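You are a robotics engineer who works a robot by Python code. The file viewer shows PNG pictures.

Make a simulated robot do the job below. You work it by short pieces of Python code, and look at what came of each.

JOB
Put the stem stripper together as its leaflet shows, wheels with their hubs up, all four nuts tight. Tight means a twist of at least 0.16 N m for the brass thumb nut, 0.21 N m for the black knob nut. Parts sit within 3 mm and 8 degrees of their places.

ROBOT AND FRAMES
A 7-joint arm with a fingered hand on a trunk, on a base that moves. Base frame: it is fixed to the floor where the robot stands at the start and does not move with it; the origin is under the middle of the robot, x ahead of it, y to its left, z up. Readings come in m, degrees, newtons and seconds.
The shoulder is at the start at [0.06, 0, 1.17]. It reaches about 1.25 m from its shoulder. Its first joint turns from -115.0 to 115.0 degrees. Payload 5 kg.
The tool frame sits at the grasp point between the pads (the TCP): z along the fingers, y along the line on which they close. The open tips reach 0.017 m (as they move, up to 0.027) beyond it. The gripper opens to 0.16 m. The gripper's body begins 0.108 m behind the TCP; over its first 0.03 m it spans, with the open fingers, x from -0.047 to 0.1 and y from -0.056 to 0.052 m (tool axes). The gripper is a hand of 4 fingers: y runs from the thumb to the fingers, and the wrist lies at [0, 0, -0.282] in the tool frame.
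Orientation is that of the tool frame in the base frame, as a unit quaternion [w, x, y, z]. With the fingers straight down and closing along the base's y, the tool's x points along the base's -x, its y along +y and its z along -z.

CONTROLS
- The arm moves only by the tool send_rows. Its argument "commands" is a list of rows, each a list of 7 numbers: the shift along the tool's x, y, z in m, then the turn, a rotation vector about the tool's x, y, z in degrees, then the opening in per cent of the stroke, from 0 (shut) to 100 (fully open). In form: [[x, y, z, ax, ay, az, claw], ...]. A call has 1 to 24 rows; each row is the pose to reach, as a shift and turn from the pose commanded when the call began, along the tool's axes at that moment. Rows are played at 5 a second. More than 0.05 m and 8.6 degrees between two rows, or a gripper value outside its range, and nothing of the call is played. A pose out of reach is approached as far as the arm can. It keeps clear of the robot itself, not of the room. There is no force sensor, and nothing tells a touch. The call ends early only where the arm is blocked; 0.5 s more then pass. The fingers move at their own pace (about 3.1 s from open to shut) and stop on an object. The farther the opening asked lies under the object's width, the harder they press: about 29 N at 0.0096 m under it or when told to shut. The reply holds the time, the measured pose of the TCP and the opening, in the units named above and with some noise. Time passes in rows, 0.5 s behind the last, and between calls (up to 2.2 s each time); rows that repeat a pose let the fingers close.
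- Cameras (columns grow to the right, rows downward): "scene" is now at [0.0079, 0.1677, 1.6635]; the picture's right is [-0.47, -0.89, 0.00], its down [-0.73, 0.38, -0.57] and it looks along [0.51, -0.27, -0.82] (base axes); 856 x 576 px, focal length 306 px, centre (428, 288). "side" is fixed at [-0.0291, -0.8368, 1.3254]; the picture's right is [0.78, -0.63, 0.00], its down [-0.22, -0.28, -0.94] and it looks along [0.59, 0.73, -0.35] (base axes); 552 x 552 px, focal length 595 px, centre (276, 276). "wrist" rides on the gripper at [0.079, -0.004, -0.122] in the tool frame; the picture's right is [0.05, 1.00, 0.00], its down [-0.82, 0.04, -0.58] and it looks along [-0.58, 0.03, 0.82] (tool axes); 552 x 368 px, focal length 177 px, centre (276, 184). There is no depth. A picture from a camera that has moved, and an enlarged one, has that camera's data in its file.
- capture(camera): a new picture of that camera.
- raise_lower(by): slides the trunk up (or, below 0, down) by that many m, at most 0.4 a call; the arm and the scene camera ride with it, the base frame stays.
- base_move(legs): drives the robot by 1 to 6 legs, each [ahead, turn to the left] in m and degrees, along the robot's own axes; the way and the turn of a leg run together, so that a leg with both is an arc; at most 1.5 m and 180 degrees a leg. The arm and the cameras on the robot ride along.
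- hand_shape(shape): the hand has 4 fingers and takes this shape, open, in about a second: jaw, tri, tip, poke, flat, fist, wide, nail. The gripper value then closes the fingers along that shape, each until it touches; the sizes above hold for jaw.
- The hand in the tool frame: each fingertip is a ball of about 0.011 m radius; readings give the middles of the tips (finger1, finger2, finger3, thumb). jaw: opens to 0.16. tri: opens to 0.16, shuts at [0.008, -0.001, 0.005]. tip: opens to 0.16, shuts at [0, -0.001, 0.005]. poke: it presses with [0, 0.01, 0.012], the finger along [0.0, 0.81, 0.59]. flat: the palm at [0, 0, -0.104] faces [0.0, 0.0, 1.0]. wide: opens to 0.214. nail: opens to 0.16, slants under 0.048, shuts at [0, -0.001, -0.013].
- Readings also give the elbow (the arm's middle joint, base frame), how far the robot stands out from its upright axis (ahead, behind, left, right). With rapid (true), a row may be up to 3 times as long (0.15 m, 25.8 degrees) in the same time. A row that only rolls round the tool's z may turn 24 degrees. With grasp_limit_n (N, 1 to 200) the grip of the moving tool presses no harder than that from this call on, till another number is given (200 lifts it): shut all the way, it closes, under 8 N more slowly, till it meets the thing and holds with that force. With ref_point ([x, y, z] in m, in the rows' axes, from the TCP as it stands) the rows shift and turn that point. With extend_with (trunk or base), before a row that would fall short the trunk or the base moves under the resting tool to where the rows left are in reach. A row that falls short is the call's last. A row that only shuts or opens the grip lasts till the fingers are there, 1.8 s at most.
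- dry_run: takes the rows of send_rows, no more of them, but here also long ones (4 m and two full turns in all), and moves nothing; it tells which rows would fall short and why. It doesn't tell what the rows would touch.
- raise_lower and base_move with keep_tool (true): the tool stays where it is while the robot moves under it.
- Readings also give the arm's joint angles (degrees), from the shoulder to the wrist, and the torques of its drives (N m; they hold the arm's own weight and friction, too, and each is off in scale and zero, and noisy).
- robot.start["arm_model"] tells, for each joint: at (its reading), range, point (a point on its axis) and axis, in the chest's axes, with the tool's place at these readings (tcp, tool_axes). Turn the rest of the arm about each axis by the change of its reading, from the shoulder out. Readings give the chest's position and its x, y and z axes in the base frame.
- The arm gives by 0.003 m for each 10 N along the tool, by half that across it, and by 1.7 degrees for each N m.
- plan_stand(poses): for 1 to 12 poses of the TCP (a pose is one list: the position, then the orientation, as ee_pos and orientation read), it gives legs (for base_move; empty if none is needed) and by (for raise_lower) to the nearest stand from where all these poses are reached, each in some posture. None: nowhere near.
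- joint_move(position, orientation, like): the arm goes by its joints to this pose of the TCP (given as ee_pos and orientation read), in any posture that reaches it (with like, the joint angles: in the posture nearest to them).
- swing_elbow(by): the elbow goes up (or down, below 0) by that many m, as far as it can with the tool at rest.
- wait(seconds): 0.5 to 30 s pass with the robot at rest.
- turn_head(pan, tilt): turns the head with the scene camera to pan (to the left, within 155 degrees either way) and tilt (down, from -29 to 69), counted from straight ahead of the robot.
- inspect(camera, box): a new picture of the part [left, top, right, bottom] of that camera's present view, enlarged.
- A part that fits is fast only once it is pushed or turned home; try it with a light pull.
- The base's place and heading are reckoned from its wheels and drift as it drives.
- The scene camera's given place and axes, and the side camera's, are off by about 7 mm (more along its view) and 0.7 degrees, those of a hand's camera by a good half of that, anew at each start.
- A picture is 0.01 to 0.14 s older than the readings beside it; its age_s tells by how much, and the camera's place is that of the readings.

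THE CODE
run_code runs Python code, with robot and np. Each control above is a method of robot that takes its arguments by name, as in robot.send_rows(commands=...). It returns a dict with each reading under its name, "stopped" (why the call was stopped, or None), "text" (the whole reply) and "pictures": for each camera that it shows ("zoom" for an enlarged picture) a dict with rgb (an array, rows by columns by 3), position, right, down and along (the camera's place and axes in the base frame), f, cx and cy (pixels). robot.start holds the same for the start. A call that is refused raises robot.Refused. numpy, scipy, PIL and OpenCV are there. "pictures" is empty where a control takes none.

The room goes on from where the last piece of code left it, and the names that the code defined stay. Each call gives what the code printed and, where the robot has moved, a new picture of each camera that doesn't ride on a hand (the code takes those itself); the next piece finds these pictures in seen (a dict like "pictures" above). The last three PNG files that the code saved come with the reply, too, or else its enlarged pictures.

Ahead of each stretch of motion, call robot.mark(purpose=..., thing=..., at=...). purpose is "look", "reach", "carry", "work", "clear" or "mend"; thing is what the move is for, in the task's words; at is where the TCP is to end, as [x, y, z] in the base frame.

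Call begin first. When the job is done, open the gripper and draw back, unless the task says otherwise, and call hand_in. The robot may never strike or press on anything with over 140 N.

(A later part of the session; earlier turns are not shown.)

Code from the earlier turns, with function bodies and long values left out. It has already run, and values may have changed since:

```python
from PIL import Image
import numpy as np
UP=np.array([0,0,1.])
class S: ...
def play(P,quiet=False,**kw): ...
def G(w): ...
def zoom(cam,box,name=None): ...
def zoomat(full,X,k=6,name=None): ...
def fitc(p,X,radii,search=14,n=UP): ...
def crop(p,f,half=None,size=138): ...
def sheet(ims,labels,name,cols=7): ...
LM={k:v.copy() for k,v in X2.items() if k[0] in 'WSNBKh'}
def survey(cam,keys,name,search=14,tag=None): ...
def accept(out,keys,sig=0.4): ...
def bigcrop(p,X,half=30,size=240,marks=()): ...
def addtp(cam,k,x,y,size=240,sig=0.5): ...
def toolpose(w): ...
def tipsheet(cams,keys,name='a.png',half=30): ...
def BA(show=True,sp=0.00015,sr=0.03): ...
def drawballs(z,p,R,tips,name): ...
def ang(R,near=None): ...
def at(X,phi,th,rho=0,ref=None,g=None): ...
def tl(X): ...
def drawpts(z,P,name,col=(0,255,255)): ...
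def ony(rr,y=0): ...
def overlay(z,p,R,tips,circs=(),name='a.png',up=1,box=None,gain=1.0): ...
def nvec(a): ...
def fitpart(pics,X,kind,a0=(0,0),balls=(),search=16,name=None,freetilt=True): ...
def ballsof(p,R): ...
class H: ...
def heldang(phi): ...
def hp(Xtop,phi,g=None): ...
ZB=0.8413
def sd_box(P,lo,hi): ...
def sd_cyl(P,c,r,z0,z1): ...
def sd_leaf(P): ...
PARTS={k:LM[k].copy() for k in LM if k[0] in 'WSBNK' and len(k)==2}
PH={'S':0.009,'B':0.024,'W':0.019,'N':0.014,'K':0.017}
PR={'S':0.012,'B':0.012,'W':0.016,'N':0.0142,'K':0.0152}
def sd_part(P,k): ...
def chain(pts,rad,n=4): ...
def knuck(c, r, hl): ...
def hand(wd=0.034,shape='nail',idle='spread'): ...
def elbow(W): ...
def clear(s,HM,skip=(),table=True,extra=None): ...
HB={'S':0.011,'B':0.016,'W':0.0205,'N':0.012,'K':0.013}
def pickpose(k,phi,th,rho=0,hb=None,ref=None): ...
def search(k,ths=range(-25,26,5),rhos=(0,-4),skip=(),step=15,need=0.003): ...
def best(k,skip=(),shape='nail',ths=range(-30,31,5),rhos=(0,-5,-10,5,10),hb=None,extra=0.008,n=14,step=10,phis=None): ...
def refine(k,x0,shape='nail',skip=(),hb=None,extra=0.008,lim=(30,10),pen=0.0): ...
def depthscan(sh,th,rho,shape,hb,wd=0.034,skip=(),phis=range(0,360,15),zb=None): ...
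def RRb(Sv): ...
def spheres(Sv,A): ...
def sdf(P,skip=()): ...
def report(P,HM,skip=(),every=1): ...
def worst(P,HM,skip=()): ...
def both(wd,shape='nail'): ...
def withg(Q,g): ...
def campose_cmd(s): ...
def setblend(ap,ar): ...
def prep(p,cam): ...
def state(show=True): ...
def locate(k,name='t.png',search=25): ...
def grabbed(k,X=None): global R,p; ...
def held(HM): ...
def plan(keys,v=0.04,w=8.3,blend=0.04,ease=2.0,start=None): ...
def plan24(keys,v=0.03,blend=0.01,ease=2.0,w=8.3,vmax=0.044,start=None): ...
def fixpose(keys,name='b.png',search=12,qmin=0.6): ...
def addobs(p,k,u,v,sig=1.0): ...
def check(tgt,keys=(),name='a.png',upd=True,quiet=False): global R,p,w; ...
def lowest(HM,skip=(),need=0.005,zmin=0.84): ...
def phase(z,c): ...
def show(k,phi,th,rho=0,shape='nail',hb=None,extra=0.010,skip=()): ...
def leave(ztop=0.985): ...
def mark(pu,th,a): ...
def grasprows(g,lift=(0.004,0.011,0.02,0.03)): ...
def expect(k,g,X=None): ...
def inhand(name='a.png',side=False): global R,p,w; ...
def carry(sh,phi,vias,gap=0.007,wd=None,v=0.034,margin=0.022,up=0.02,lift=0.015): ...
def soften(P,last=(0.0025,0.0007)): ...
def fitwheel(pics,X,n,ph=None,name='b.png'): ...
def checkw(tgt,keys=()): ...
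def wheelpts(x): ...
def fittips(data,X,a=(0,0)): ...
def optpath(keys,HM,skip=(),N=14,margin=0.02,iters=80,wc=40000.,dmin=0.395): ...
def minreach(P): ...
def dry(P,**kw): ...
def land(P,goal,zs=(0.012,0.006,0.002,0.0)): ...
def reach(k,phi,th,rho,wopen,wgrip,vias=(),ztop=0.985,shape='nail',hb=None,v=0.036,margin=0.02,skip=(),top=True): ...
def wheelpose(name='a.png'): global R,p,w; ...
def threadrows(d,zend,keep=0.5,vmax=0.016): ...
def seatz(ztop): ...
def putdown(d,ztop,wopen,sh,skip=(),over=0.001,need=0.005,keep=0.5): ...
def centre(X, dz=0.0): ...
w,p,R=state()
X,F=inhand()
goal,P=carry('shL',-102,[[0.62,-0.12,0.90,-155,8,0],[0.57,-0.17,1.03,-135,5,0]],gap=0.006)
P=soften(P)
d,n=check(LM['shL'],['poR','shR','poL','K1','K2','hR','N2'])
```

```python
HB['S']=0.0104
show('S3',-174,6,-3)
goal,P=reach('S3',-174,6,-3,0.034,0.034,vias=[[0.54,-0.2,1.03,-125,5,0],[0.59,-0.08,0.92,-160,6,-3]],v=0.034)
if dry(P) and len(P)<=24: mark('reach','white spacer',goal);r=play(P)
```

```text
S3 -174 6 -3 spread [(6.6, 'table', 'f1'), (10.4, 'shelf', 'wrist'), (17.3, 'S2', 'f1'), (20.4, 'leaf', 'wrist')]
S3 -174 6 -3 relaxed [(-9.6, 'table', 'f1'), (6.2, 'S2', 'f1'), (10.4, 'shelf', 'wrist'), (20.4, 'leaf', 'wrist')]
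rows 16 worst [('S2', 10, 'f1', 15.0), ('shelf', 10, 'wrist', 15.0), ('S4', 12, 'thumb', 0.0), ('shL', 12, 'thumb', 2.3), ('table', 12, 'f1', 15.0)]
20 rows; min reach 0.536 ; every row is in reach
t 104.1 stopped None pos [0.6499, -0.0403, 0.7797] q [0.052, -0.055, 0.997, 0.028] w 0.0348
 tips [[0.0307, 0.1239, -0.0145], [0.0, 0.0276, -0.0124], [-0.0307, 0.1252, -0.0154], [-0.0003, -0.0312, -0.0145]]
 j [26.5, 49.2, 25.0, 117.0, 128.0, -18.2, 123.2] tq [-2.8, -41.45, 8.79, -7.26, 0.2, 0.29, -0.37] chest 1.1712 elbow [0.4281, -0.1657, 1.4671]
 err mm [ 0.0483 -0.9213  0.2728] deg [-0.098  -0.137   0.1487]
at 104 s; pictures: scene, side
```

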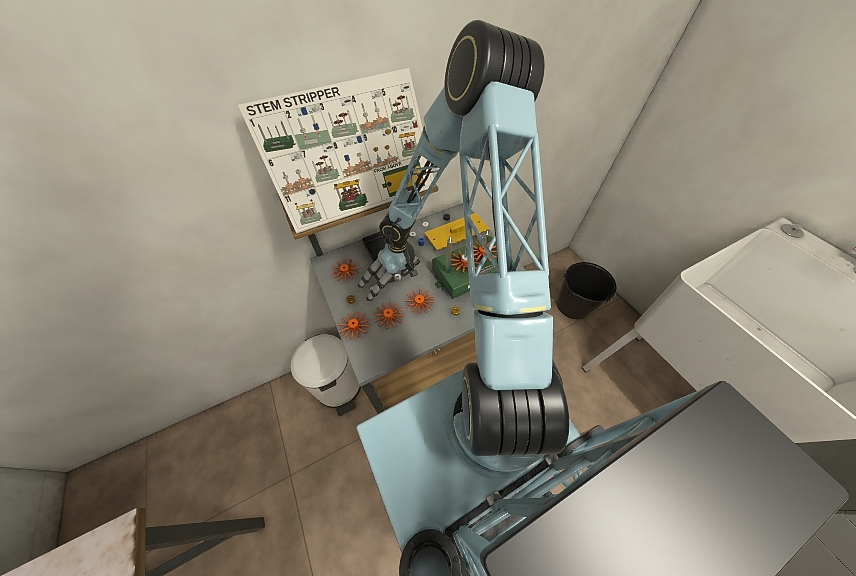

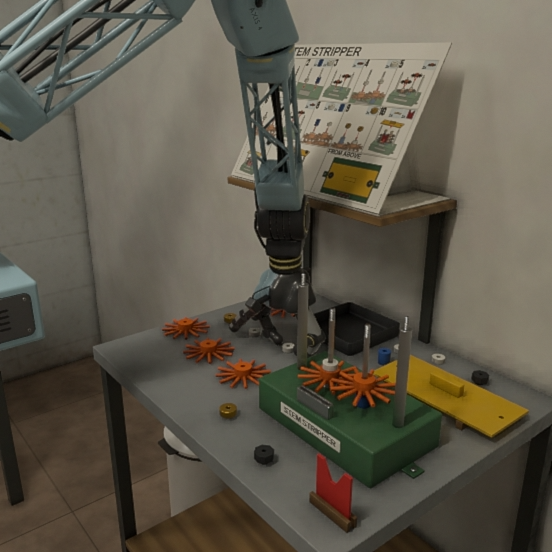

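```python
w,p,R=state();X=locate('S3');print(tl(X));g=centre(X);zoom('wrist',[200,130,352,231],'a.png')
```

```text
cmd [   0.6499   -0.0394    0.7794 -174.        6.       -3.    ] read-cmd mm [-1.  -1.3  0.2] deg [-0.12 -0.01  0.1 ]
S3 [ 0.6466 -0.0422  0.7911] moved mm [-2.1 -0.8  0. ] q 0.86 scale [0.9746 1.0025]
[ 0.0017 -0.0013 -0.0119]
shift mm [-1.58 -0.2   0.  ]
at 104 s; pictures: t.png, a.png
```

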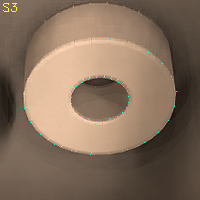

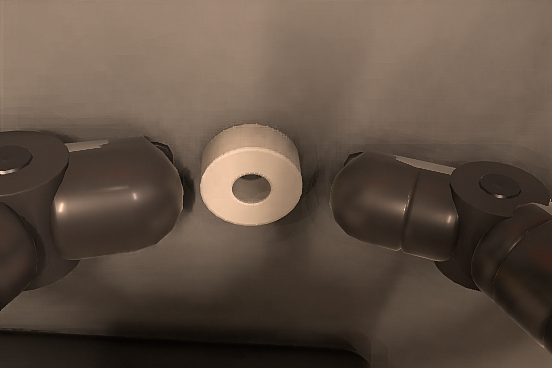

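```python
g=np.r_[S.s,S.g]+(g-np.r_[S.s,S.g])*0.85;c=g.copy();c[6]=0
r=play([g,g,c,c,c],grasp_limit_n=5)
```

```text
t 106.1 stopped None pos [0.6493, -0.039, 0.78] q [0.051, -0.055, 0.997, 0.03] w 0.0189
 tips [[0.0308, 0.1138, -0.0064], [0.0002, 0.0184, -0.0124], [-0.0302, 0.1102, -0.0045], [-0.0002, -0.0232, -0.0147]]
 j [26.8, 49.3, 25.2, 117.2, 128.2, -18.1, 123.0] tq [-1.44, -41.7, 7.6, -8.16, -0.08, -0.27, -0.45] chest 1.1711 elbow [0.4296, -0.1661, 1.4673]
 err mm [0.7896 0.5508 0.5728] deg [ 0.1243 -0.0105  0.1636]
at 106 s; pictures: scene, side
```

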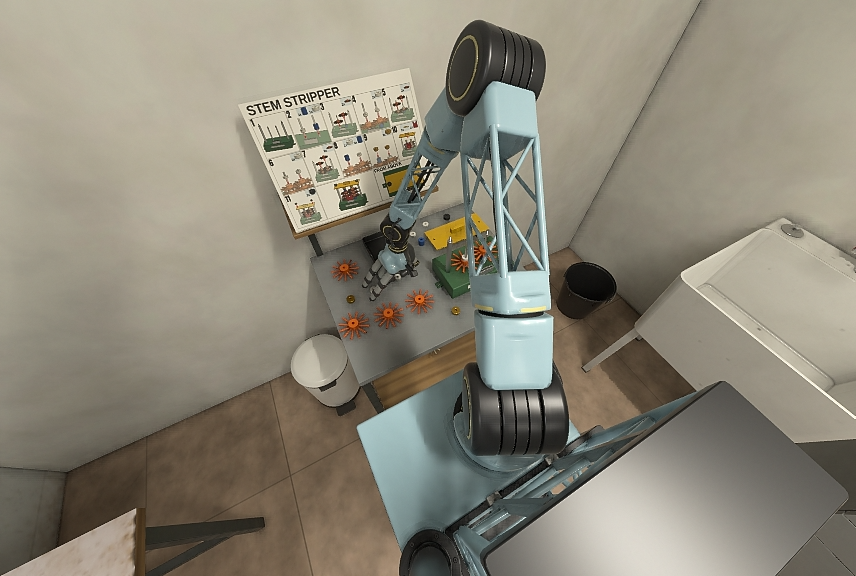

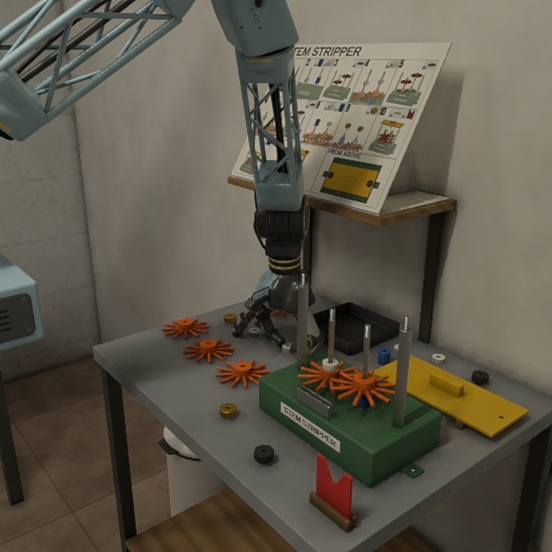

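```python
w,p,R=state();X=locate('S3');print(tl(X));zoom('wrist',[225,150,317,211],'a.png')
```

```text
cmd [   0.6485   -0.0396    0.7794 -174.        6.       -3.    ] read-cmd mm [-0.5  1.   1.7] deg [0.26 0.08 0.01]
S3 [ 0.6483 -0.0411  0.7911] moved mm [-0.4  0.3  0. ] q 0.69 scale [0.9761 1.0148]
[-0.001  -0.0014 -0.0108]
at 106 s; pictures: t.png, a.png
```

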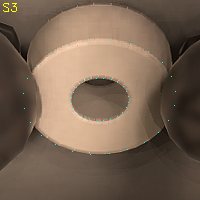

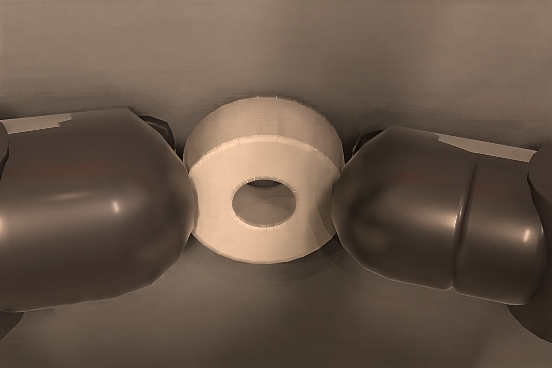

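```python
g=np.r_[S.s,0];mark('carry','white spacer',[0.55,-0.328,0.90])
r=play([g+[0,0,z,0,0,0,0] for z in(0.001,0.0015,0.002,0.006,0.013,0.021,0.029)]);expect('S3',g+[0,0,0.0005,0,0,0,0],X)
```

```text
t 108.1 stopped None pos [0.6481, -0.0399, 0.8083] q [0.051, -0.055, 0.997, 0.029] w 0.0179
 tips [[0.0297, 0.0997, 0.0015], [0.0002, 0.0184, -0.0124], [-0.0297, 0.0999, 0.002], [0.0003, -0.0237, -0.0144]]
 j [29.1, 46.8, 28.2, 118.0, 130.1, -20.7, 121.3] tq [-1.78, -42.6, 9.65, -8.85, 0.24, 0.04, -0.42] chest 1.1711 elbow [0.412, -0.171, 1.4846]
 err mm [-0.4104 -0.3492 -0.1272] deg [ 0.0101 -0.0166  0.1578]
at 108 s; pictures: scene, side
```

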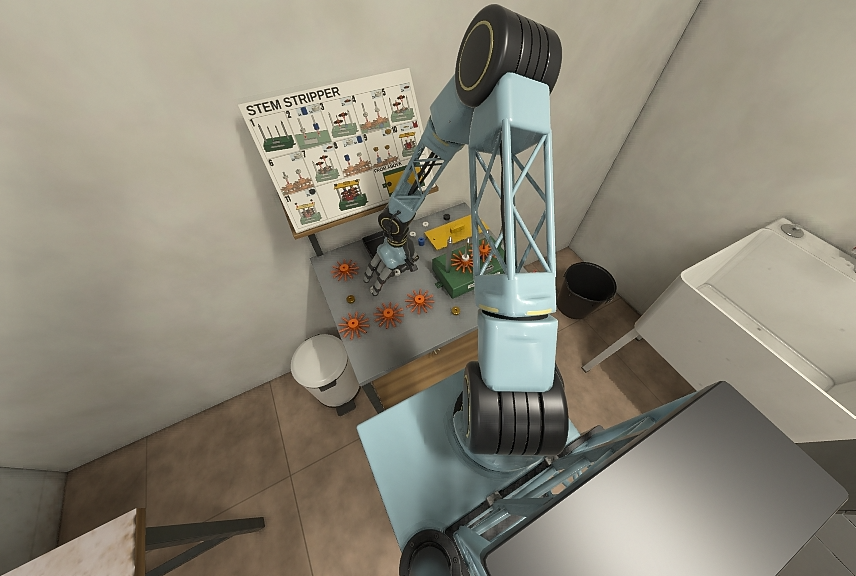

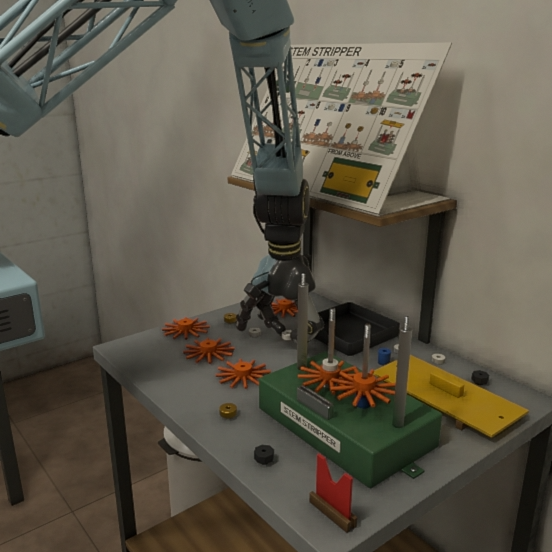

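```python
X,F=inhand()
```

```text
cmd [   0.6485   -0.0396    0.8084 -174.        6.       -3.    ] read-cmd mm [ 0.1 -0.5  0.3] deg [ 0.02 -0.02 -0.06]
in hand [-0.0005 -0.0015 -0.011 ] expected [-0.0008 -0.001  -0.0112] tilt [1.7 0.9] sc [0.0106 0.5344] inl 0.82
at 108 s; pictures: a.png
```

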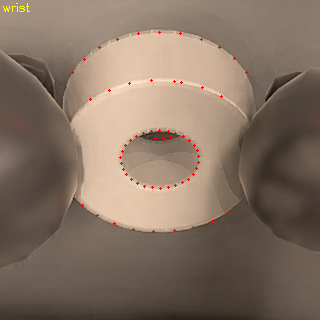

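```python
H.p=tl(X);H.n=R.T@F['n'];S.ep=np.zeros(3);S.eR=np.eye(3);th,rho=heldang(-102)
depthscan('shR',round(th,1),round(rho,1),'nail',0.0105,phis=range(230,311,10),zb=ZB+0.043,skip=('S1','B1','W4'))
goal,P=carry('shR',-110,[[0.61,-0.08,0.92,-160,6,0],[0.56,-0.2,1.04,-130,5,0]],gap=0.006);P=soften(P);print(goal)
if dry(P) and len(P)<=24: r=play(P)
```

```text
shR 6.7 -1.2 nail 230:35 240:30 250:25 260:25 270:20 280:20 290:25 300:30 310:55
rows 13 worst [('shelf', 12, 'wrist', 0.0), ('leaf', 18, 'wrist', 0.0), ('S2', 20, 'f1', 0.0), ('poL', 20, 'f2', 8.7), ('table', 26, 'f1', 0.0)]
min reach 0.545 16
every row is in reach
[   0.5491   -0.3279    0.9764 -110.        6.6934   -1.2403]
18 rows; min reach 0.545 ; every row is in reach
t 111.8 stopped None pos [0.5488, -0.3293, 0.976] q [0.042, -0.573, 0.817, 0.044] w 0.0179
 tips [[0.0297, 0.0997, 0.0015], [0.0002, 0.0184, -0.0124], [-0.0297, 0.0999, 0.002], [0.0003, -0.0237, -0.0144]]
 j [84.2, 49.9, 66.0, 111.9, 132.6, -56.4, 24.2] tq [-2.19, -38.63, 16.12, -10.56, 0.28, -0.14, -0.35] chest 1.1711 elbow [0.1396, -0.3872, 1.4797]
 err mm [-0.3406 -1.3543 -0.3631] deg [0.1832 0.0726 0.021 ]
at 112 s; pictures: scene, side
```

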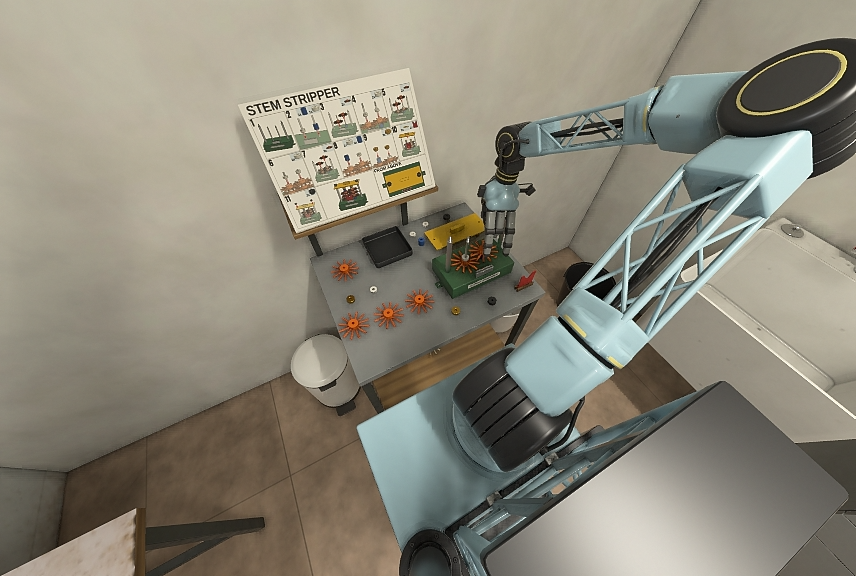

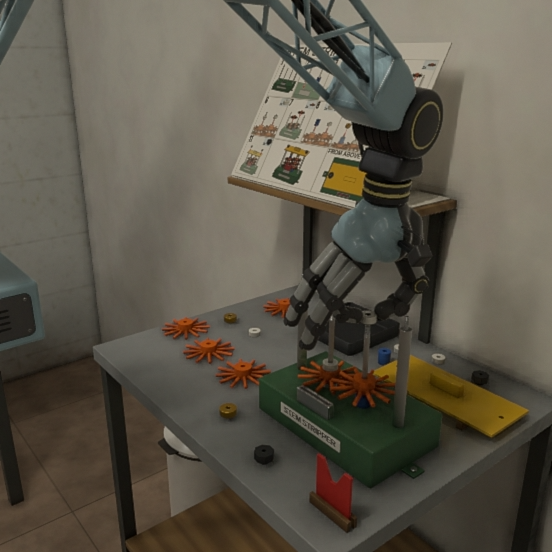

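```python
d,n=check(LM['shR'],['poR','shL','poL','K1','K2','hR','N2']);print(S.ep*1000)
```

```text
cmd [   0.5491   -0.3279    0.9764 -110.        6.6934   -1.2403] read-cmd mm [-0.2  0.5 -0.4] deg [ 0.28  0.19 -0.08]
pose fix mm [-0.16 -0.03  0.94] deg [-0.02 -0.11 -0.02] res [ 0.5  0.1  0.4 -0.6  0.1  8.  -1.2  0.2  2.3  0.6 -1.1 -2.2 -0.4 -0.4] ['poR', 'shL', 'poL', 'K1', 'K2', 'hR', 'N2']
top [ 0.5504 -0.3285  0.9877] miss [0.1 0.1] in tool [-0.0011 -0.0015 -0.0106] tilt [ 0.2 -1.5] sc [-0.0051  0.0026] inl 0.94
bottom - target mm [0.19 0.73 6.41]
[-0.2451  0.2279  0.7285]
at 112 s; pictures: a.png
```

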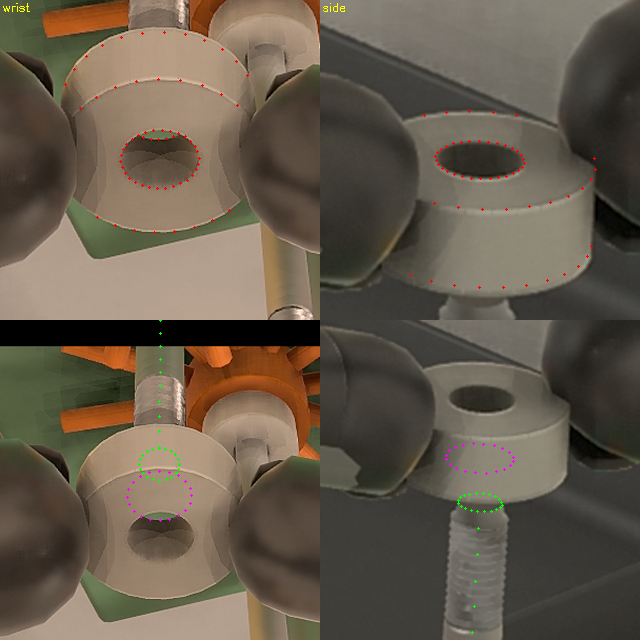

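```python
r=putdown(d,ZB+0.052,0.034,'shR');zoom('side',[300,320,410,430],'a.png')
HB['W']=0.0178
show('W3',-105,4,0)
goal,P=reach('W3',-105,4,0,0.034,0.042,vias=[[0.50,-0.26,1.0,-108,5,0],[0.48,-0.14,0.92,-105,4,0]]);dry(P)
```

```text
lowest 0.9103630845994816 [(np.float64(0.004672132039323203), 'poR', np.str_('palm')), (np.float64(0.011891549424360666), 'shR', np.str_('thumb'))]
seat at 0.8826655340010093 end 0.9103630845994816
t 115.6 stopped None pos [0.5499, -0.3281, 0.9098] q [0.043, -0.572, 0.818, 0.041] w 0.0334
 tips [[0.0302, 0.1201, -0.0102], [0.0002, 0.0269, -0.0109], [-0.0298, 0.1239, -0.0143], [-0.0006, -0.0293, -0.0139]]
 j [81.4, 54.1, 60.8, 112.9, 126.7, -51.3, 27.4] tq [-1.9, -40.15, 16.31, -9.16, 0.31, -0.1, -0.39] chest 1.1713 elbow [0.1623, -0.4064, 1.4458]
 err mm [ 1.0703  0.4625 -0.5631] deg [-0.0322 -0.2085 -0.1575]
W3 -105 4 0 spread [(8.5, 'table', 'f1'), (35.5, 'poL', 'cam'), (49.3, 'W2', 'f2'), (50.5, 'tabL', 'thumb')]
W3 -105 4 0 relaxed [(-6.5, 'table', 'f1'), (35.5, 'poL', 'cam'), (40.6, 'W2', 'f3'), (50.5, 'tabL', 'thumb')]
rows 15 worst [('W3', 15, 'thumb', 14.0), ('shR', 15, 'thumb', 1.3), ('poR', 15, 'palm', 0.0), ('table', 16, 'f1', 14.0), ('poL', 18, 'thumb', 7.7)]
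19 rows; min reach 0.396 ; every row is in reach
at 116 s; pictures: scene, side, a.png
```

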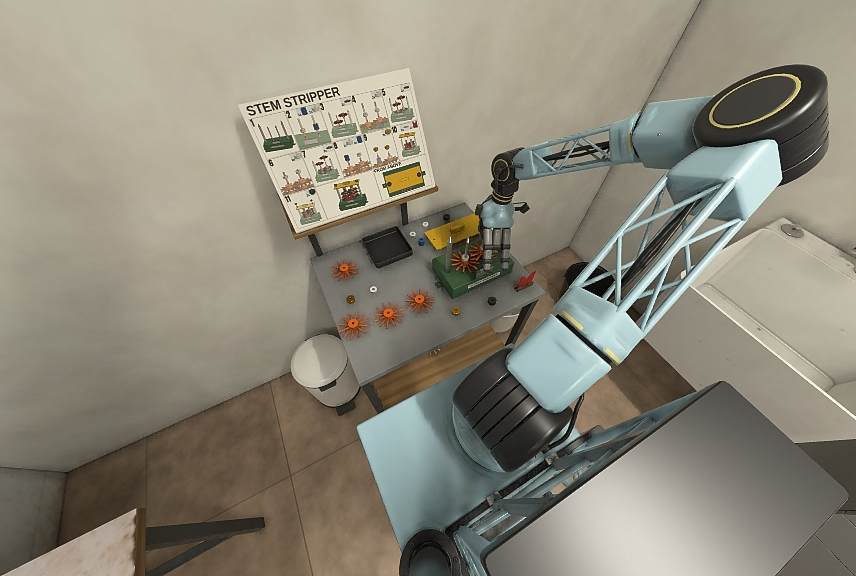

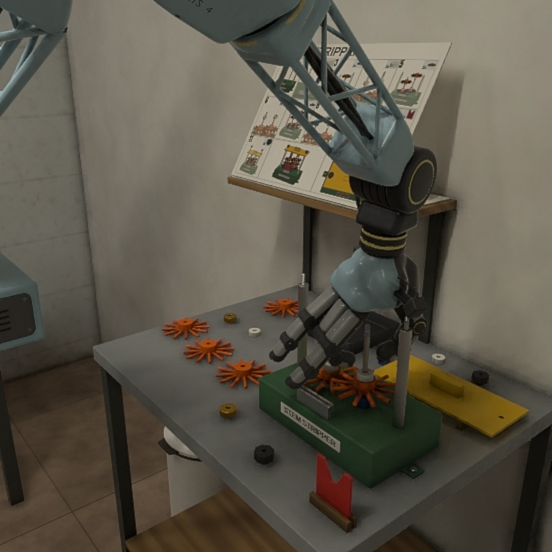

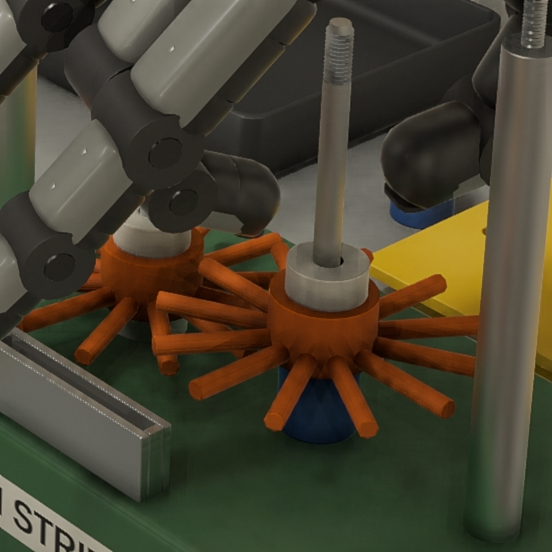

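```python
mark('reach','wheel',goal);r=play(P)
```

```text
t 119.9 stopped None pos [0.5205, -0.0648, 0.7874] q [0.028, -0.608, 0.793, 0.021] w 0.04
 tips [[0.0298, 0.1217, -0.0122], [0.0003, 0.0303, -0.0125], [-0.0298, 0.1236, -0.0145], [-0.0004, -0.0324, -0.0141]]
 j [52.1, 55.2, 47.6, 131.6, 97.1, -33.5, 76.7] tq [-2.3, -37.02, 11.74, -4.57, 0.04, -0.3, -0.37] chest 1.1707 elbow [0.3445, -0.3167, 1.4319]
 err mm [ 0.4505 -0.9083  0.6934] deg [ 0.0004 -0.0441 -0.0461]
at 120 s; pictures: scene, side
```

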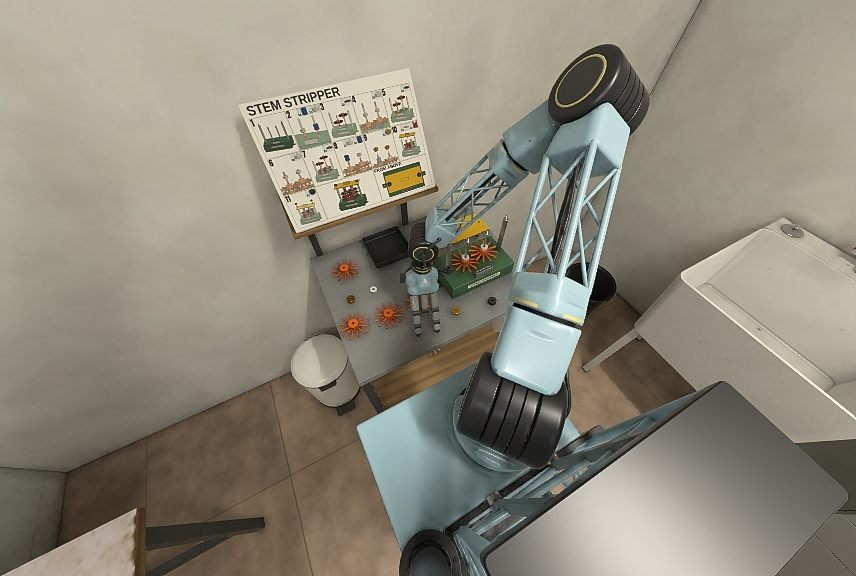

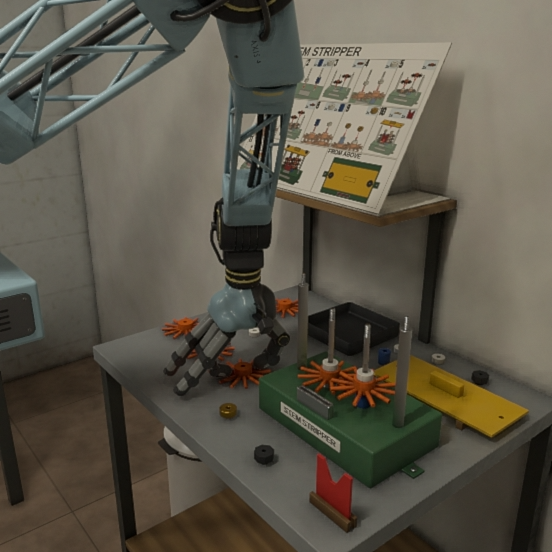

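```python
w,p,R=state();X=locate('W3');print(tl(X));g=centre(X)
```

```text
cmd [   0.52     -0.0639    0.7867 -105.        4.        0.    ] read-cmd mm [-0.3  0.7  0.8] deg [ 0.14  0.02 -0.09]
W3 [ 0.52   -0.0658  0.8011] moved mm [-0.9 -0.7  0. ] q 0.87 scale [0.9665 0.9933]
[ 0.0011 -0.0007 -0.0142]
shift mm [-0.82 -0.96  0.  ]
at 120 s; pictures: t.png
```

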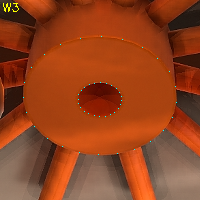

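```python
def pinchlift(k,X,f=0.5,dz=-0.0005,N=20,lift=(0.004,0.011,0.02,0.03)):
    g0=np.r_[S.s,S.g];g=centre(X);g=g0+(g-g0)*f;g[2]+=dz;c=g.copy();c[6]=0
    r=play([g,c,c,c]+[c+[0,0,z,0,0,0,0] for z in lift],grasp_limit_n=N);expect(k,g,X);return r
r=pinchlift('W3',X);H.p=np.array([0,-0.0012,-0.0137])
```

```text
shift mm [-0.82 -0.96  0.  ]
t 122.1 stopped None pos [0.5194, -0.0665, 0.8157] q [0.028, -0.607, 0.794, 0.021] w 0.0184
 tips [[0.0305, 0.1249, -0.0152], [-0.0002, 0.0135, -0.012], [-0.0298, 0.1236, -0.0145], [-0.0004, -0.0324, -0.0138]]
 j [54.0, 52.5, 50.4, 132.4, 102.0, -34.5, 73.1] tq [-2.14, -36.47, 12.95, -5.31, 0.31, -0.11, -0.43] chest 1.1707 elbow [0.3281, -0.3148, 1.4539]
 err mm [-0.2399 -2.1294 -0.5066] deg [ 0.0011 -0.0385 -0.2066]
at 122 s; pictures: scene, side
```

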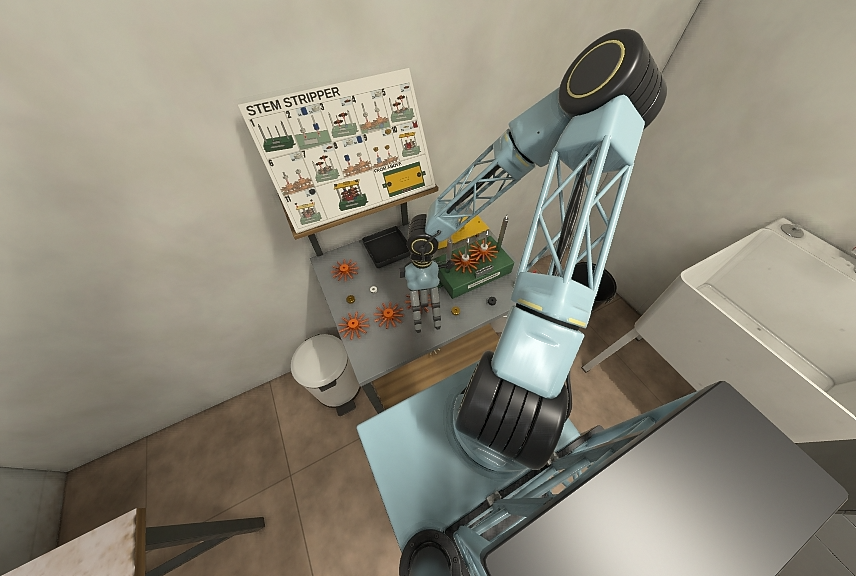

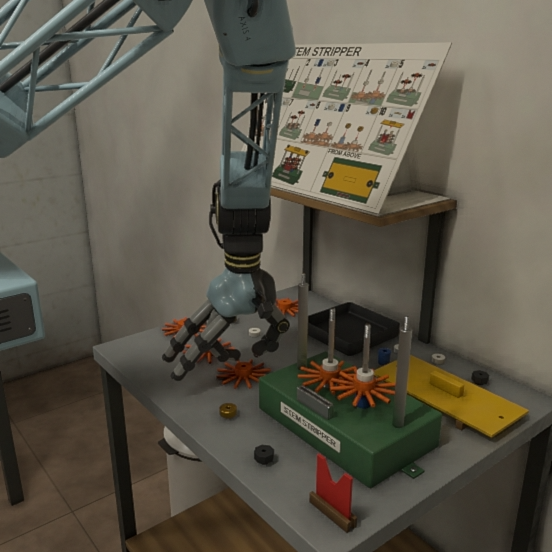

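```python
wheelpose();S.ep=np.zeros(3);S.eR=np.eye(3)
goal,P=carry('shL',-104,[[0.49,-0.11,0.93,-105,4,0],[0.49,-0.22,1.03,-104,4,0]],gap=0.007);P=soften(P);print(goal)
```

```text
cmd [   0.5196   -0.0644    0.8162 -105.        4.        0.    ] read-cmd mm [ 0.1  0.5 -1.4] deg [ 0.14  0.07 -0.2 ]
spokes [15, 1] rms 0.98 shift [-0.1  -0.91  0.17] tilt [-13.3   -4.25] phase -0.2 h 0.013923766004530679
in hand [ 0.0041  0.002  -0.0204] was [ 0.     -0.0012 -0.0137] miss 0.0028410075344792846
rows 11 worst [('poL', 20, 'thumb', 6.7), ('shL', 26, 'thumb', 10.0), ('table', 30, 'f1', 0.0), ('W2', 34, 'part', 0.0), ('shR', 42, 'part', 10.0)]
min reach 0.402 14
every row is in reach
[   0.5525   -0.2478    0.9798 -104.       15.7637   -7.9475]
at 123 s; pictures: scene, side, a.png
```

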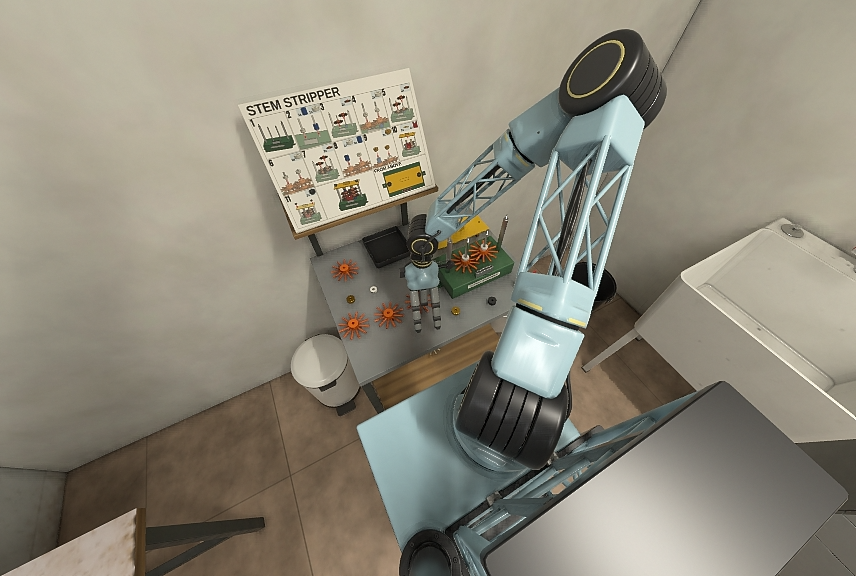

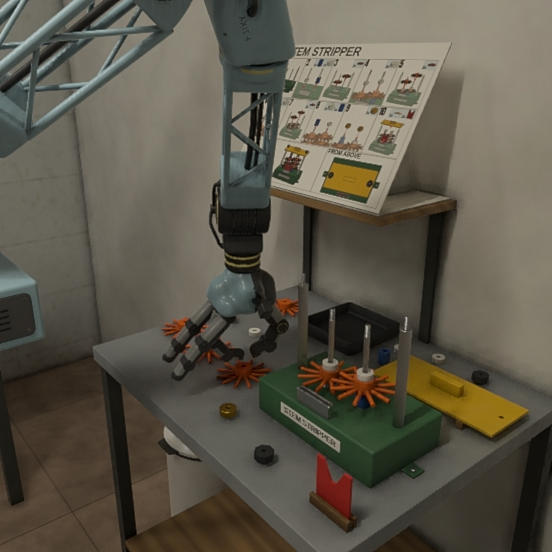

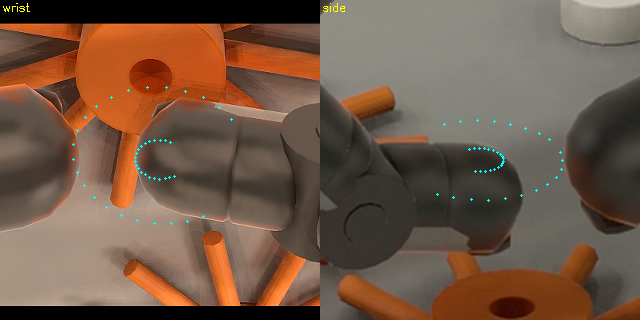

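```python
PARTS['W3']=LM['W3'].copy();w,p,R=state();X=locate('W3',search=40);print(phase(zoomat(w,X,3),X));PARTS['W3']=X
S.ep=np.zeros(3);S.eR=np.eye(3)
goal=pickpose('W3',-105,4,0,hb=0.0185);mark('mend','wheel',goal)
g=np.r_[goal,G(0.042)];a=np.r_[S.s,G(0.042)]
P=np.array([a+(g-a)*[t,t,u,t,t,t,0] for t,u in[(0.3,0.02),(0.7,0.1),(1,0.3),(1,0.55),(1,0.78),(1,0.93),(1,1)]]);r=play(P)
```

```text
cmd [   0.5196   -0.0644    0.8162 -105.        4.        0.    ] read-cmd mm [ 0.1  0.5 -1.4] deg [ 0.14  0.07 -0.2 ]
W3 [ 0.5216 -0.0662  0.8013] moved mm [ 0.7 -0.9  0. ] q 0.77 scale [0.9704 0.9972]
(np.float64(6.520149192961441), np.float64(0.20177638602527756))
t 125.4 stopped None pos [0.5218, -0.065, 0.7869] q [0.028, -0.607, 0.794, 0.021] w 0.0407
 tips [[0.0294, 0.1242, -0.0145], [0.0003, 0.0315, -0.0114], [-0.0297, 0.1248, -0.0153], [-0.0005, -0.0336, -0.0143]]
 j [52.2, 55.3, 47.6, 131.5, 97.2, -33.6, 76.4] tq [-2.37, -37.57, 12.74, -4.56, 0.23, -0.05, -0.41] chest 1.1704 elbow [0.3441, -0.3198, 1.4288]
 err mm [ 1.1442 -0.0342 -0.5066] deg [ 0.0011 -0.0385 -0.2066]
at 125 s; pictures: scene, side, t.png
```

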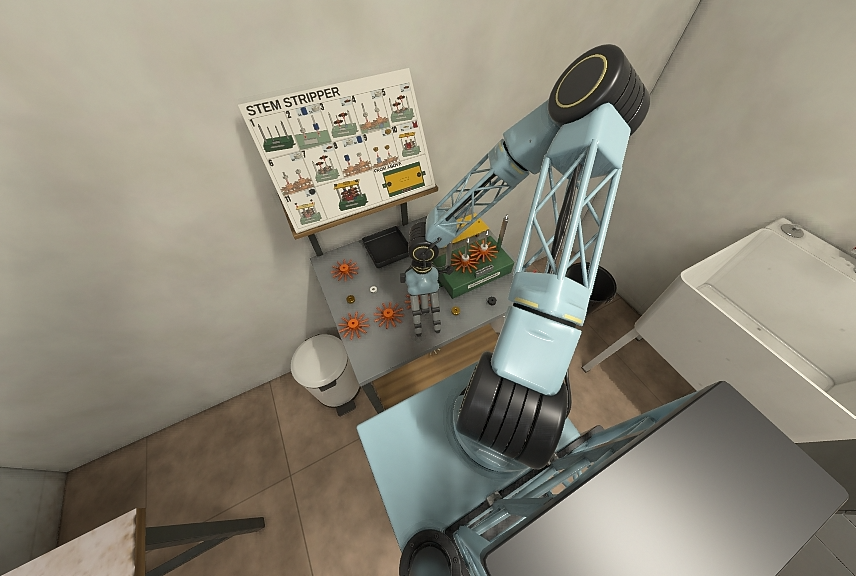

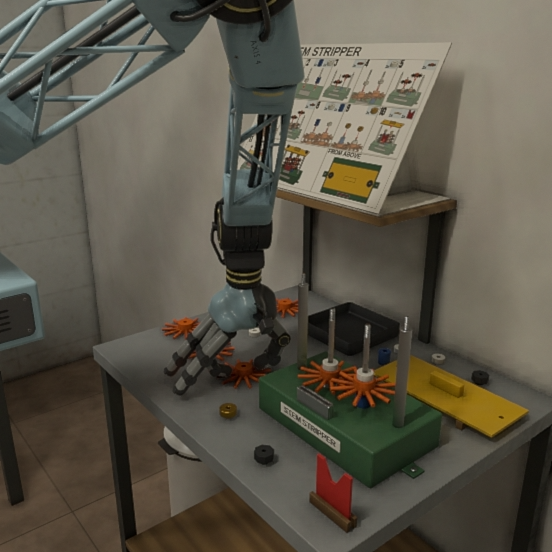

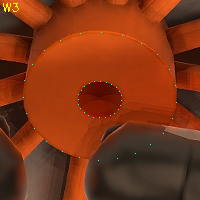

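```python
w,p,R=state();X=locate('W3');print(tl(X));g=centre(X)
zd=zoom('side',[197,320,289,412]);overlay(zd,p,R,S.r['fingertips'],[(X,0.016,UP)],'a.png',2,(60,150,500,420),1.0);im=np.array(Image.open('a.png'));Image.fromarray((255*(im/255.)**0.6).astype('uint8')).save('a.png')
```

```text
cmd [   0.5207   -0.065     0.7874 -105.        4.        0.    ] read-cmd mm [ 0.7 -1.   1. ] deg [ 0.16  0.01 -0.23]
W3 [ 0.5218 -0.0666  0.8013] moved mm [ 0.2 -0.4  0. ] q 0.87 scale [0.9727 0.9995]
[-0.0001 -0.0011 -0.0134]
shift mm [-0.11  0.09  0.  ]
at 125 s; pictures: t.png, a.png
```

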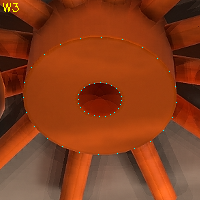

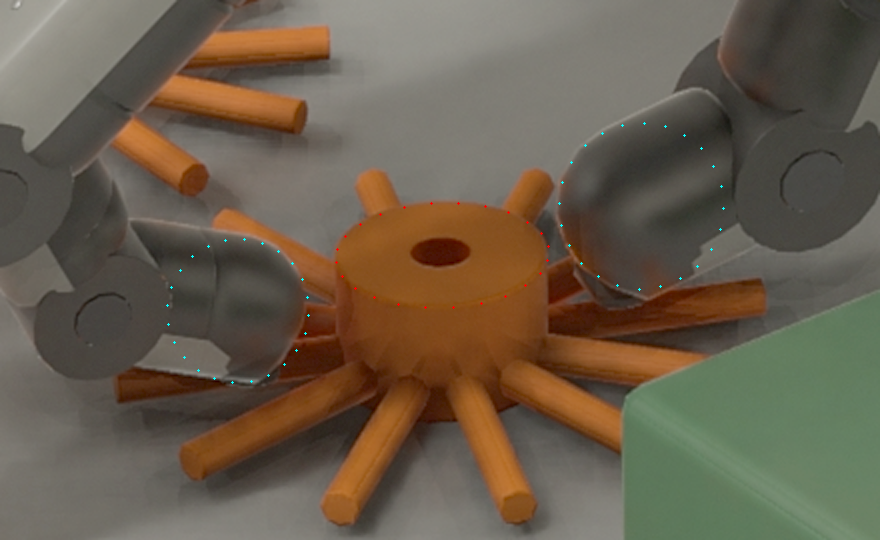

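```python
c=np.r_[S.s,0];c2=c-[0,0,0.0006,0,0,0,0]
r=play([c,c2,c2],grasp_limit_n=20)
```

```text
t 127.5 stopped None pos [0.5197, -0.0647, 0.7861] q [0.024, -0.608, 0.793, 0.027] w 0.0252
 tips [[0.0298, 0.1082, -0.0027], [-0.0002, 0.0204, -0.0122], [-0.0299, 0.1019, 0.0021], [0.0, -0.0266, -0.0146]]
 j [52.3, 55.5, 47.8, 131.2, 98.6, -34.2, 75.2] tq [-1.55, -36.96, 12.45, -6.38, -0.67, 0.18, -0.32] chest 1.1705 elbow [0.3454, -0.3192, 1.4319]
 err mm [-0.9558  0.2658 -0.7066] deg [ 0.2667  0.7377 -0.0173]
at 128 s; pictures: scene, side
```

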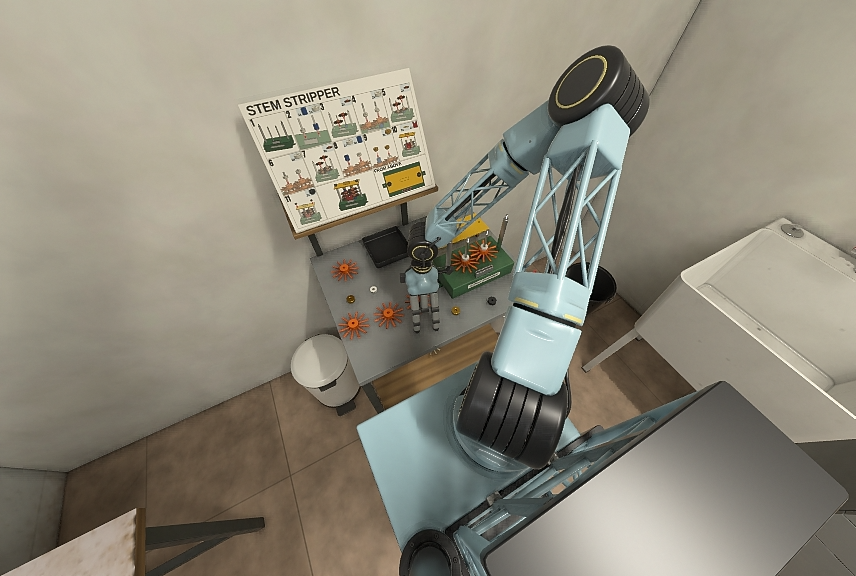

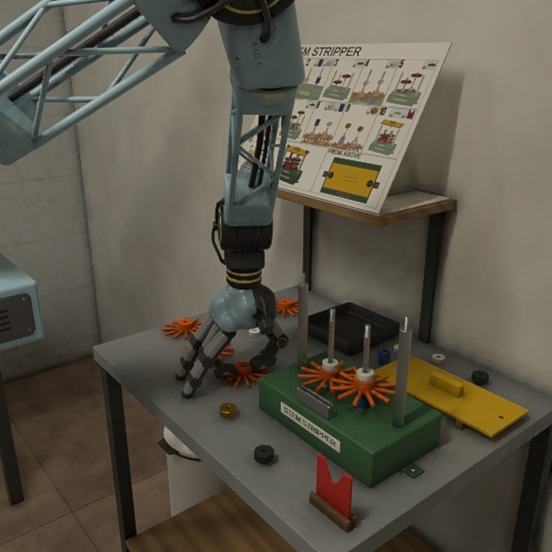

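```python
w,p,R=state();X=locate('W3');print(tl(X));zoom('wrist',[215,140,337,221],'a.png')
```

```text
cmd [   0.5207   -0.065     0.7868 -105.        4.        0.    ] read-cmd mm [-1.1  0.3  1.5] deg [ 0.28  0.72 -0.08]
W3 [ 0.5214 -0.0658  0.8013] moved mm [-0.2  0.3  0. ] q 0.76 scale [0.9756 1.0007]
[-0.0003 -0.0013 -0.0137]
at 128 s; pictures: t.png, a.png
```

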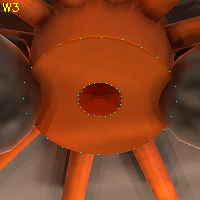

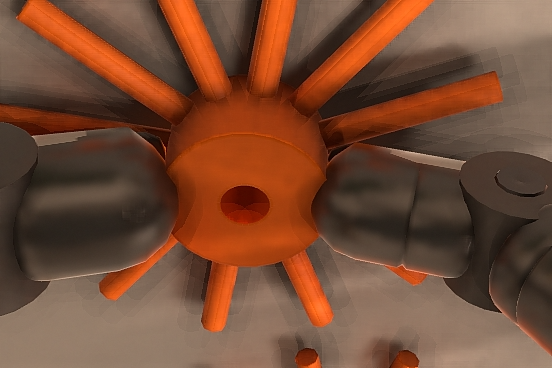

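```python
def took(k,X):
    H.kind=k[0];H.name=k;H.p=tl(X);H.n=R.T@UP;PARTS.pop(k,None);S.ep=np.zeros(3);S.eR=np.eye(3)
def liftcarry(sh,phi,vias,gap=0.008,v=0.036,zs=(0.004,0.012),**kw):
    s0=S.s.copy();L=np.array([np.r_[s0+[0,0,z,0,0,0],0] for z in zs]);S.s=L[-1,:6].copy()
    try:
        HM=held(both(2*PR[H.kind]-0.006));goal=hp(LM[sh]+[0,0,PH[H.kind]+gap],phi)[:6];pre=goal+[0,0,0.02,0,0,0]
        Q=optpath([S.s+[0,0,0.025,0,0,0]]+list(vias)+[pre],HM,margin=0.022,N=14,iters=150)
        P=soften(plan24(withg(np.vstack([Q,goal]),0),v=v,blend=0.01,ease=2.0));worst(P[:-4],HM)
    finally: S.s=s0
    return goal,np.vstack([L,P])
took('W3',X)
goal,P=liftcarry('shL',-111,[[0.49,-0.11,0.93,-105,4,0],[0.49,-0.22,1.03,-108,4,0]]);print(goal)
if dry(P) and len(P)<=24: mark('carry','wheel',[0.551,-0.256,0.885]);r=play(P)
```

```text
rows 11 worst [('table', 15, 'f1', 0.0), ('poL', 19, 'part', 9.7), ('W2', 20, 'part', 0.0), ('shL', 24, 'part', 10.0), ('shR', 34, 'part', 10.0)]
[   0.5499   -0.2561    0.9856 -111.        4.0799   -0.7733]
17 rows; min reach 0.395 ; every row is in reach
t 131.4 stopped None pos [0.5485, -0.256, 0.9847] q [0.027, -0.567, 0.823, 0.027] w 0.0231
 tips [[0.0297, 0.0937, 0.0051], [0.0008, 0.0208, -0.0115], [-0.0306, 0.0932, 0.0051], [-0.0006, -0.0267, -0.0142]]
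 j [80.9, 45.9, 68.1, 118.4, 130.8, -53.6, 35.1] tq [-1.79, -35.7, 15.53, -10.7, 0.26, -0.17, -0.4] chest 1.1698 elbow [0.1621, -0.3552, 1.5042]
 err mm [-1.361   0.1056 -0.9442] deg [ 0.2162 -0.0606  0.1009]
at 131 s; pictures: scene, side
```

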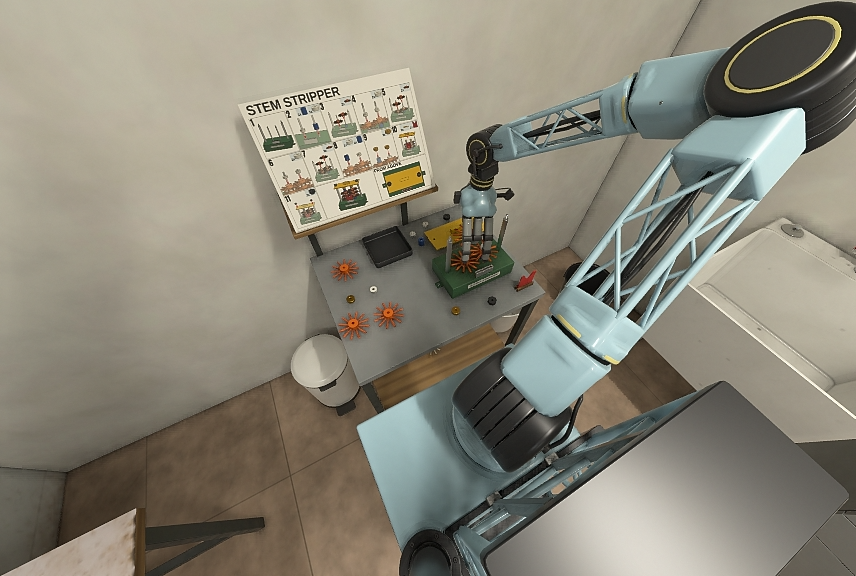

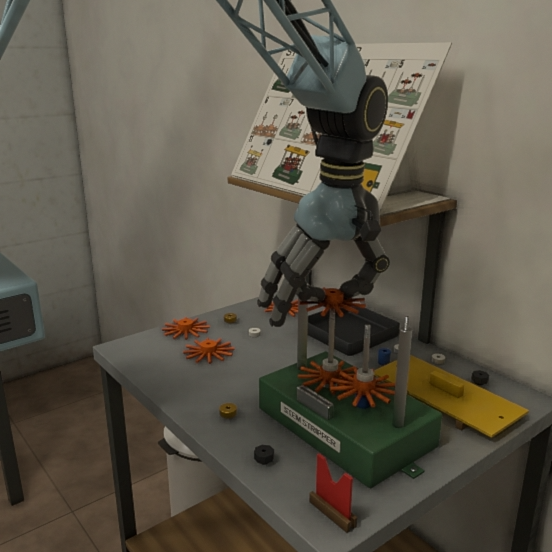

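```python
d,n=checkw(LM['shL'],['poR','shR','poL','K1','K2','hR','N2'])
```

```text
cmd [   0.5499   -0.2561    0.9856 -111.        4.0799   -0.7733] read-cmd mm [ 0.4  0.9 -0.2] deg [ 0.16 -0.06  0.04]
pose fix mm [-0.68 -0.05  0.14] deg [-0.03 -0.04  0.01] res [ 0.5 -0.5 -0.7  0.6  1.9  1.7 -1.3 -2.5  0.3  0.3] ['poL', 'K1', 'K2', 'hR', 'N2']
top [ 0.5501 -0.2573  0.999 ] miss [0.02 0.02] in tool [ 0.0003 -0.0011 -0.0134] tilt [0.4 0.7] sc [-0.0007 -0.0108] inl 0.97
bottom - target mm [-1.17  0.04  7.66]
spokes [42, 38] rms 0.12 shift [-0.02 -0.04 -0.52] tilt [0.48 0.67] phase 1.2 h 0.014516041305941993
wheel bottom - target [-1.18  0.03  7.14] arm err [-0.51  0.42  0.02]
at 131 s; pictures: a.png
```

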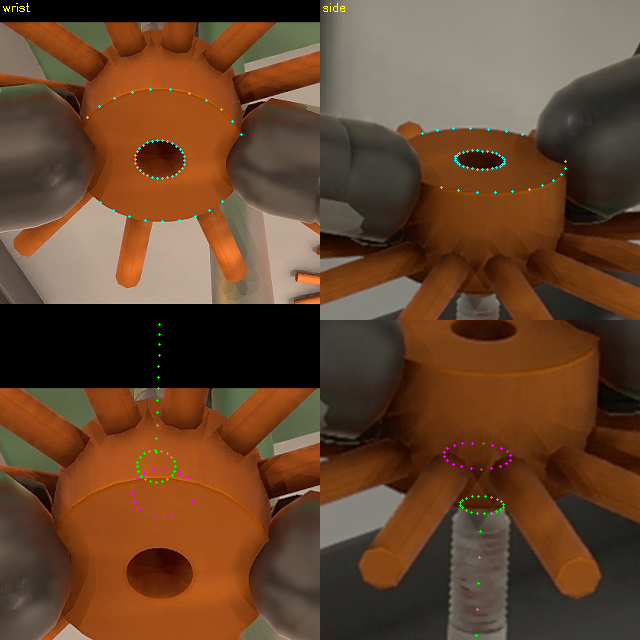

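```python
r=putdown(d,ZB+0.056,0.042,'shL');zoom('side',[285,310,405,430],'a.png')
HB['W']=0.0188
show('W2',-105,-4,-1.5)
goal,P=reach('W2',-105,-4,-1.5,0.042,0.042,vias=[[0.49,-0.2,1.0,-108,2,0],[0.49,-0.05,0.92,-105,-2,-1]]);dry(P)
```

```text
lowest 0.8736442307611241 [(np.float64(0.004624627274657071), 'shL', np.str_('palm')), (np.float64(0.0077870019889195626), 'W4', np.str_('thumb'))]
seat at 0.884484066491452 end 0.885484066491452
t 136.1 stopped None pos [0.5505, -0.2565, 0.8873] q [0.026, -0.568, 0.822, 0.026] w 0.0394
 tips [[0.0306, 0.1232, -0.0156], [-0.0002, 0.0332, -0.0126], [-0.0298, 0.1235, -0.0143], [0.0003, -0.0318, -0.0141]]
 j [74.4, 51.8, 57.9, 119.4, 121.5, -45.9, 40.7] tq [-1.98, -37.0, 13.85, -8.04, 0.3, -0.21, -0.43] chest 1.1699 elbow [0.2041, -0.3813, 1.4596]
 err mm [-0.2833 -0.5765  1.8159] deg [ 0.057  -0.037   0.2603]
W2 -105 -4 -1.5 spread [(12.8, 'table', 'f3'), (37.2, 'S2', 'thumb'), (56.2, 'W1', 'f2'), (87.8, 'N1', 'thumb')]
W2 -105 -4 -1.5 relaxed [(-2.8, 'table', 'f3'), (37.2, 'S2', 'thumb'), (51.2, 'W1', 'f3'), (87.8, 'N1', 'thumb')]
rows 16 worst [('W3', 9, 'f2', 0.0), ('W2', 15, 'thumb', 15.0), ('shL', 17, 'f2', 0.0), ('poL', 18, 'f2', 4.7), ('table', 19, 'f3', 15.0)]
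20 rows; min reach 0.479 ; every row is in reach
at 137 s; pictures: scene, side, a.png
```

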